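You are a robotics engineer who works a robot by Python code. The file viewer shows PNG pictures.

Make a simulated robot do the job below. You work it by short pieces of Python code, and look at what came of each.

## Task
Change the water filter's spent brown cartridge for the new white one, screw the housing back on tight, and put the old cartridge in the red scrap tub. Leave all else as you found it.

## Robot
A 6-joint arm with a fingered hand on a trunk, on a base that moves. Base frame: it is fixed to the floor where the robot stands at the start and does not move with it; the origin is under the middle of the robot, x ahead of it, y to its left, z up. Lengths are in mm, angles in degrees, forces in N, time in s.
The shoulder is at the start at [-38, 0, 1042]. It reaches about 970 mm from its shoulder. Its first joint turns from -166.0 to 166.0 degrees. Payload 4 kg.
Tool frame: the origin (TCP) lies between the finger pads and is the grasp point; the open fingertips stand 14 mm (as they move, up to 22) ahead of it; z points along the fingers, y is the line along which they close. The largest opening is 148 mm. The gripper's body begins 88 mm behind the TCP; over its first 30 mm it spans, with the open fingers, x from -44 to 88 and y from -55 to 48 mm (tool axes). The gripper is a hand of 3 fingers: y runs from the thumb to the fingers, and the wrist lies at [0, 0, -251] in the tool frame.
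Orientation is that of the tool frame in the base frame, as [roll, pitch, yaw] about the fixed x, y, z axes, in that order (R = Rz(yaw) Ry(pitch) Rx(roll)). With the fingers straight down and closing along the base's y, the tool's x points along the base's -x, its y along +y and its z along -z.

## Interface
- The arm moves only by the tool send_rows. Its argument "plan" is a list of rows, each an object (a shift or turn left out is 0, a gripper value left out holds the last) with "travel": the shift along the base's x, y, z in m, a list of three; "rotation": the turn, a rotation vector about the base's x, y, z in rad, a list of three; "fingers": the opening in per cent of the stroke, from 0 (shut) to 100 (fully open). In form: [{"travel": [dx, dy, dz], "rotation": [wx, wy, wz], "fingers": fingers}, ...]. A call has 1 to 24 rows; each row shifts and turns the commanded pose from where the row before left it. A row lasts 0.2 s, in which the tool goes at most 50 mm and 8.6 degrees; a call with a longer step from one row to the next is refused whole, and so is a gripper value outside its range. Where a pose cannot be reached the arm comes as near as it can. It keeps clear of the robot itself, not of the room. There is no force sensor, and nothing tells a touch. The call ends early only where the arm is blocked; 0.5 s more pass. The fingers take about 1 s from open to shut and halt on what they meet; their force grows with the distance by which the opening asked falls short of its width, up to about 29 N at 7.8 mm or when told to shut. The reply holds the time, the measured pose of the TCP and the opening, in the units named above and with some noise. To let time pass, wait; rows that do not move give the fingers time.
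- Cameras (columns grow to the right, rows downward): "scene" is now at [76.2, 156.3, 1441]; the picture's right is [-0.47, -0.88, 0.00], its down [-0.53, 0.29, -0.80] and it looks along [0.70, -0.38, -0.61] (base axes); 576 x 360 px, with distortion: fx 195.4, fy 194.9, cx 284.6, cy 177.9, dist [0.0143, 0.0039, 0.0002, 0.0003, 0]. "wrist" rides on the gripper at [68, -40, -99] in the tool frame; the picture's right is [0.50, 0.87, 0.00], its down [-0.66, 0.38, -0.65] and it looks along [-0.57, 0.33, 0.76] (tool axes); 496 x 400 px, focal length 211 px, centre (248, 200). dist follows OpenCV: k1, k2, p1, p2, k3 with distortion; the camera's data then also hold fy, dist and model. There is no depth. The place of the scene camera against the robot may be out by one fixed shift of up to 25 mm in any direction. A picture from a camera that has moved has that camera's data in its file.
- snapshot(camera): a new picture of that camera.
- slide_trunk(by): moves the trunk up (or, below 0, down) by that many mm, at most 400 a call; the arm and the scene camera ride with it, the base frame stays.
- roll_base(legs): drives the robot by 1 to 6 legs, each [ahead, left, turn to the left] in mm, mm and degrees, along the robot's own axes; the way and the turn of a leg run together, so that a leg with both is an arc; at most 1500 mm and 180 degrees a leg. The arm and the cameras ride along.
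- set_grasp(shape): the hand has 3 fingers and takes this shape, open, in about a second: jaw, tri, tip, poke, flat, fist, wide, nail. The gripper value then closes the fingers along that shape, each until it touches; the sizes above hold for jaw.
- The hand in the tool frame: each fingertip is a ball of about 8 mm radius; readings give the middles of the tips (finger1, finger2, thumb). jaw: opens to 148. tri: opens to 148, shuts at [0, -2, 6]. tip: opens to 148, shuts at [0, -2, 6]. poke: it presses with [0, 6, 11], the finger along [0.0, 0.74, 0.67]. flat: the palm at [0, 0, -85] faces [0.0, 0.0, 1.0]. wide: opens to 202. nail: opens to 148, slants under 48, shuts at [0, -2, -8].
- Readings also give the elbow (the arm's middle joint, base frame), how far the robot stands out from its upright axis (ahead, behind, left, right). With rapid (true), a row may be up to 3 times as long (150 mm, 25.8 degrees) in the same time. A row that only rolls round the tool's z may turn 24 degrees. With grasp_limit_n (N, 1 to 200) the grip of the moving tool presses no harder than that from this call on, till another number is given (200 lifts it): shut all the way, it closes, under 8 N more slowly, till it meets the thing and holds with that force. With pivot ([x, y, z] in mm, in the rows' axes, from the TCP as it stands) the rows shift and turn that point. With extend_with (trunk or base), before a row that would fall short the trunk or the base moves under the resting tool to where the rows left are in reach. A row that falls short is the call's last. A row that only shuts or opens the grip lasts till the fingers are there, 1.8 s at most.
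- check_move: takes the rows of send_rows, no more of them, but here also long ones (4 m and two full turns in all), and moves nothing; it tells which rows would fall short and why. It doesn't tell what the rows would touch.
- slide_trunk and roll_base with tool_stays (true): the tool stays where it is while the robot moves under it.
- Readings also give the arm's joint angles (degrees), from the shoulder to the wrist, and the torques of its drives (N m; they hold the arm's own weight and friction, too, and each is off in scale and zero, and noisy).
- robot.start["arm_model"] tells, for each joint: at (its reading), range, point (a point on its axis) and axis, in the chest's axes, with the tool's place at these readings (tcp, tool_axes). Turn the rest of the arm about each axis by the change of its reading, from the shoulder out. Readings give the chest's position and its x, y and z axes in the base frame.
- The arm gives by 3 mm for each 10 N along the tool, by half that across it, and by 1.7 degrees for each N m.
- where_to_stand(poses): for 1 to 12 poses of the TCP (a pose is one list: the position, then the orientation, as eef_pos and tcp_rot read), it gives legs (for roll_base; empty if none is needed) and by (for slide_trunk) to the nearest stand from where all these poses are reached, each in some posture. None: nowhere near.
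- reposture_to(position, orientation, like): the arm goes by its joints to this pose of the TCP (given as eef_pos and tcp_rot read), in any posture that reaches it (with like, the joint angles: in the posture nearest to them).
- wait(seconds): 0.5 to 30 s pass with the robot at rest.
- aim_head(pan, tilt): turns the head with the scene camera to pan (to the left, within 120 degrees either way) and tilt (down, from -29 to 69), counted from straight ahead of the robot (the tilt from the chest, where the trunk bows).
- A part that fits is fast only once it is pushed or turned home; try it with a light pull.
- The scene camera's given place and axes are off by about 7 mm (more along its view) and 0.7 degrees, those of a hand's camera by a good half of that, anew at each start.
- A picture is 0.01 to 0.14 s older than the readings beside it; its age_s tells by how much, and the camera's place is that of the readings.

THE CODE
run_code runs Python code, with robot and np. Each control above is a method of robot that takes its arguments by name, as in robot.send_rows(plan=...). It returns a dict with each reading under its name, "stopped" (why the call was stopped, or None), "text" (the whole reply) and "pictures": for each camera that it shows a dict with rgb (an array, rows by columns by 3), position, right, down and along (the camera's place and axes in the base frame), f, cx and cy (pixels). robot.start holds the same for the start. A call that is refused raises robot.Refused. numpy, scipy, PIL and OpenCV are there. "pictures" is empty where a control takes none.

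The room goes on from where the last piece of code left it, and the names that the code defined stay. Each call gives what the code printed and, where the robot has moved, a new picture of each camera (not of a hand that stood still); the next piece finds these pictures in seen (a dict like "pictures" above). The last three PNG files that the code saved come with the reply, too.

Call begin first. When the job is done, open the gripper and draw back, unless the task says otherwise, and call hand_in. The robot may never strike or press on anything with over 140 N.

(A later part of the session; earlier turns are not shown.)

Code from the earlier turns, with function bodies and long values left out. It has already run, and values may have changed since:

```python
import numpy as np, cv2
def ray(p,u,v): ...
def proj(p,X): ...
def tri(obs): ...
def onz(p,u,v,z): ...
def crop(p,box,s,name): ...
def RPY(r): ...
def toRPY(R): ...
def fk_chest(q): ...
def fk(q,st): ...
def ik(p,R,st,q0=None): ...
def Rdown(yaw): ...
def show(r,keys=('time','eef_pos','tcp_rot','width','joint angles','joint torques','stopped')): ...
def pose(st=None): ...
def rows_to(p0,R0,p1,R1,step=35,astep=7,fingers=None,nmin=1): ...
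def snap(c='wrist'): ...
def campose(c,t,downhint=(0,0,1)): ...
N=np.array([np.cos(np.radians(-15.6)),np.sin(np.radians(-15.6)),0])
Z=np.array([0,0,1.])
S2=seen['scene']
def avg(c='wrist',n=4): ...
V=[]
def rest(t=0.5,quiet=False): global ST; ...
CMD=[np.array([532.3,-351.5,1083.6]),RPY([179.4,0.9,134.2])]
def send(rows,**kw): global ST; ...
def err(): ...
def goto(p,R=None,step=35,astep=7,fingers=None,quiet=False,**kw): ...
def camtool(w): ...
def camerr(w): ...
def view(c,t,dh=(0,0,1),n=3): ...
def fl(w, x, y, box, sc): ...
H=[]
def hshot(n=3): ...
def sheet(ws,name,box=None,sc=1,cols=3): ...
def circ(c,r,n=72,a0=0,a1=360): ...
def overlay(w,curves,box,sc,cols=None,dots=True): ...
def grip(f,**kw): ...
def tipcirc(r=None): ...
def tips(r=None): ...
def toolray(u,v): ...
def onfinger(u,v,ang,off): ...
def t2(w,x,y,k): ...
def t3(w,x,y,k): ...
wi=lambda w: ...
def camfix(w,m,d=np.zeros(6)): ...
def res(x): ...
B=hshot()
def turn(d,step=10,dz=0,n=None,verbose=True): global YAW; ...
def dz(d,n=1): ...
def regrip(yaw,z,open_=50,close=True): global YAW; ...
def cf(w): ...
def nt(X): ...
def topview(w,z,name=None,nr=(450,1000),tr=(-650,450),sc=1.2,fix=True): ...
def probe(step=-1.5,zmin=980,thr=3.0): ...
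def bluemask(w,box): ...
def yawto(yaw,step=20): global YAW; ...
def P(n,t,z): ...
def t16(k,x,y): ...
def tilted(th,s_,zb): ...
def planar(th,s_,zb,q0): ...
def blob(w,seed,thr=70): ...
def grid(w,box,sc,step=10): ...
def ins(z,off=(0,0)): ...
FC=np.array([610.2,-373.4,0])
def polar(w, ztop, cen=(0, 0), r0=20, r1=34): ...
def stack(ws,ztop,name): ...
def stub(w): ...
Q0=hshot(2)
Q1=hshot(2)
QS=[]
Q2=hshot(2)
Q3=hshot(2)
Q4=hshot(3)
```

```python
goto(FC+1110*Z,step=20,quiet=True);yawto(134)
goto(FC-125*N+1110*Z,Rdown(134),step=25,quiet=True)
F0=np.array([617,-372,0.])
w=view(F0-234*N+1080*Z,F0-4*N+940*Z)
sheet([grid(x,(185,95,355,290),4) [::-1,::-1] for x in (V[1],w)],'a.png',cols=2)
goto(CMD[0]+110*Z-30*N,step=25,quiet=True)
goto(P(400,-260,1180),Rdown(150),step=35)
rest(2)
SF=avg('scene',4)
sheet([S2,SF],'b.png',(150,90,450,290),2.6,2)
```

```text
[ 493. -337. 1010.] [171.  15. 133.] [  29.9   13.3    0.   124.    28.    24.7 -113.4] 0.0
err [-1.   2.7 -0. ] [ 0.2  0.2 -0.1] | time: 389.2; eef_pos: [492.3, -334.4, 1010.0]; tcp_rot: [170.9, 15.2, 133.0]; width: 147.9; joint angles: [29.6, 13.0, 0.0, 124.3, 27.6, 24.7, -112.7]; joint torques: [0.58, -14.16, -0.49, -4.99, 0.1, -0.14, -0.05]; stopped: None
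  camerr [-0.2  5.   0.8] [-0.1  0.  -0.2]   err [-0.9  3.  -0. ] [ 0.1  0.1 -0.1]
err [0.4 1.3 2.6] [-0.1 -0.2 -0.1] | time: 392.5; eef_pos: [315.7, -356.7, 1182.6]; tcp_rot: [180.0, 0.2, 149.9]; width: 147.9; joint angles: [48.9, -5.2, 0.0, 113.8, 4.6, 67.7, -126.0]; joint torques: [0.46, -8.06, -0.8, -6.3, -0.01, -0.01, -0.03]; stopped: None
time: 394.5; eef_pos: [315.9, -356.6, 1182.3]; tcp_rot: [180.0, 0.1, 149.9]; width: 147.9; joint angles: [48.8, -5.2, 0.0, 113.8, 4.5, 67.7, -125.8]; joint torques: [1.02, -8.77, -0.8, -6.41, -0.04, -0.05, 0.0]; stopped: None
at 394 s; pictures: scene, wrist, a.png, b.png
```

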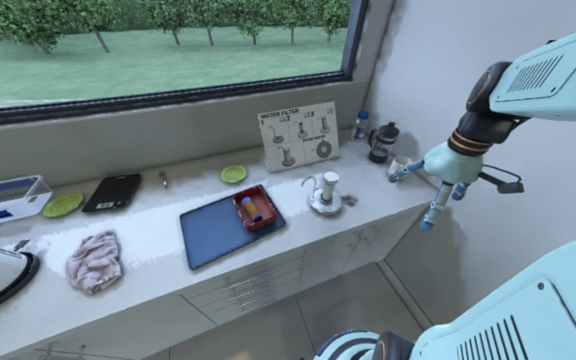

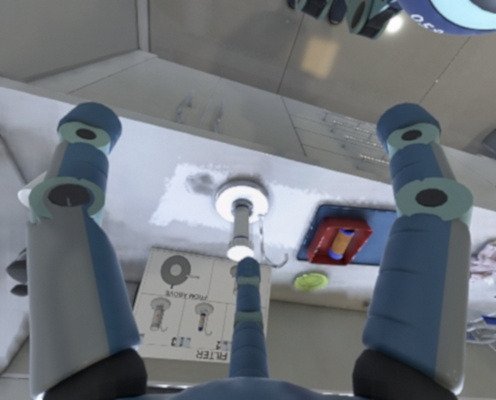

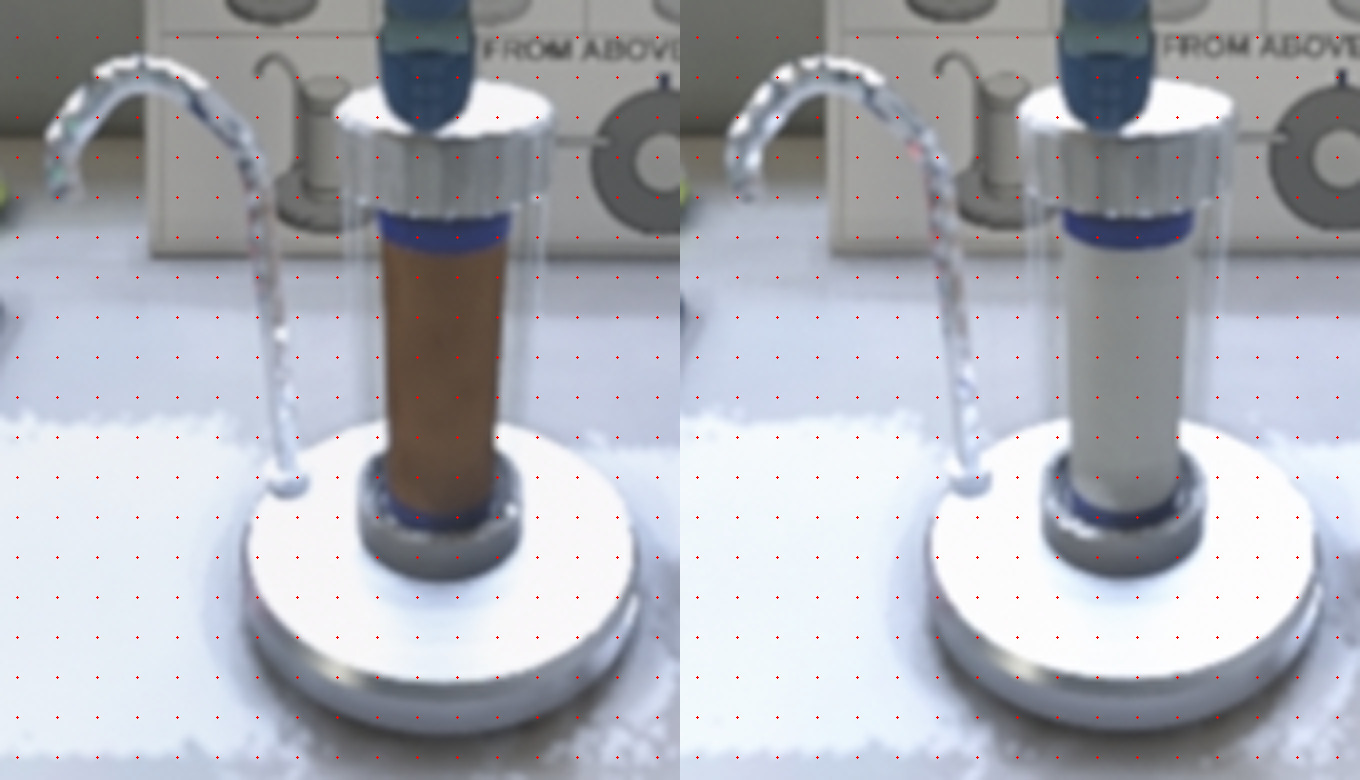

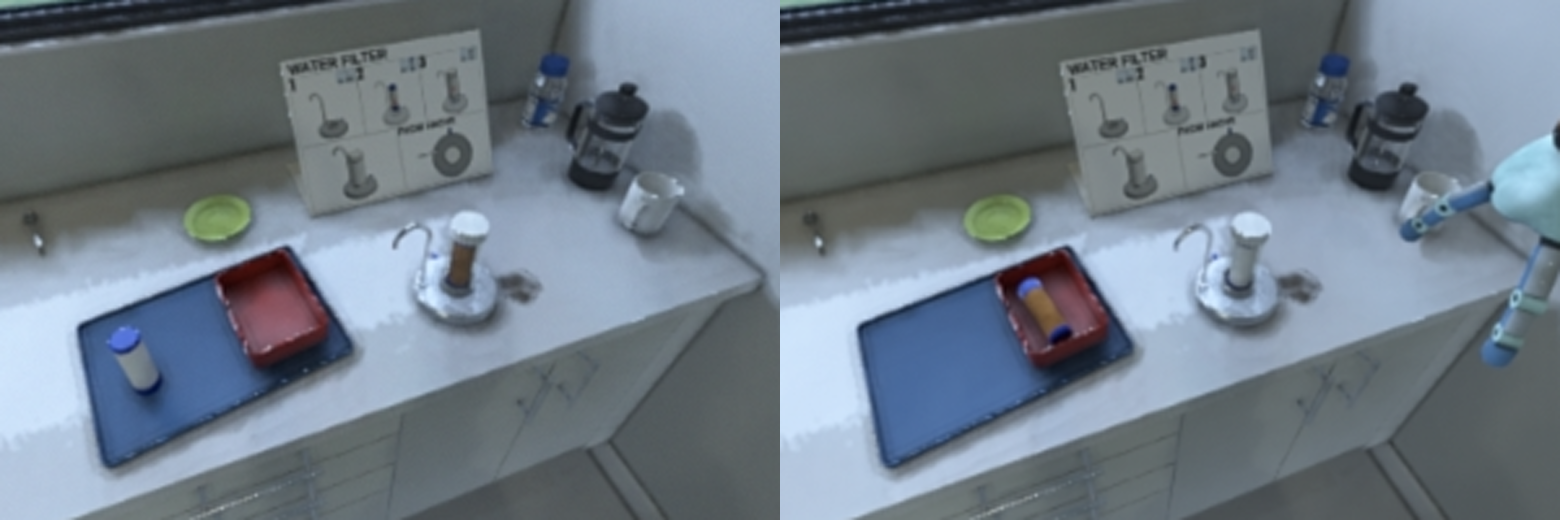

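Request:
hand_in()

```text
Handed in.
```

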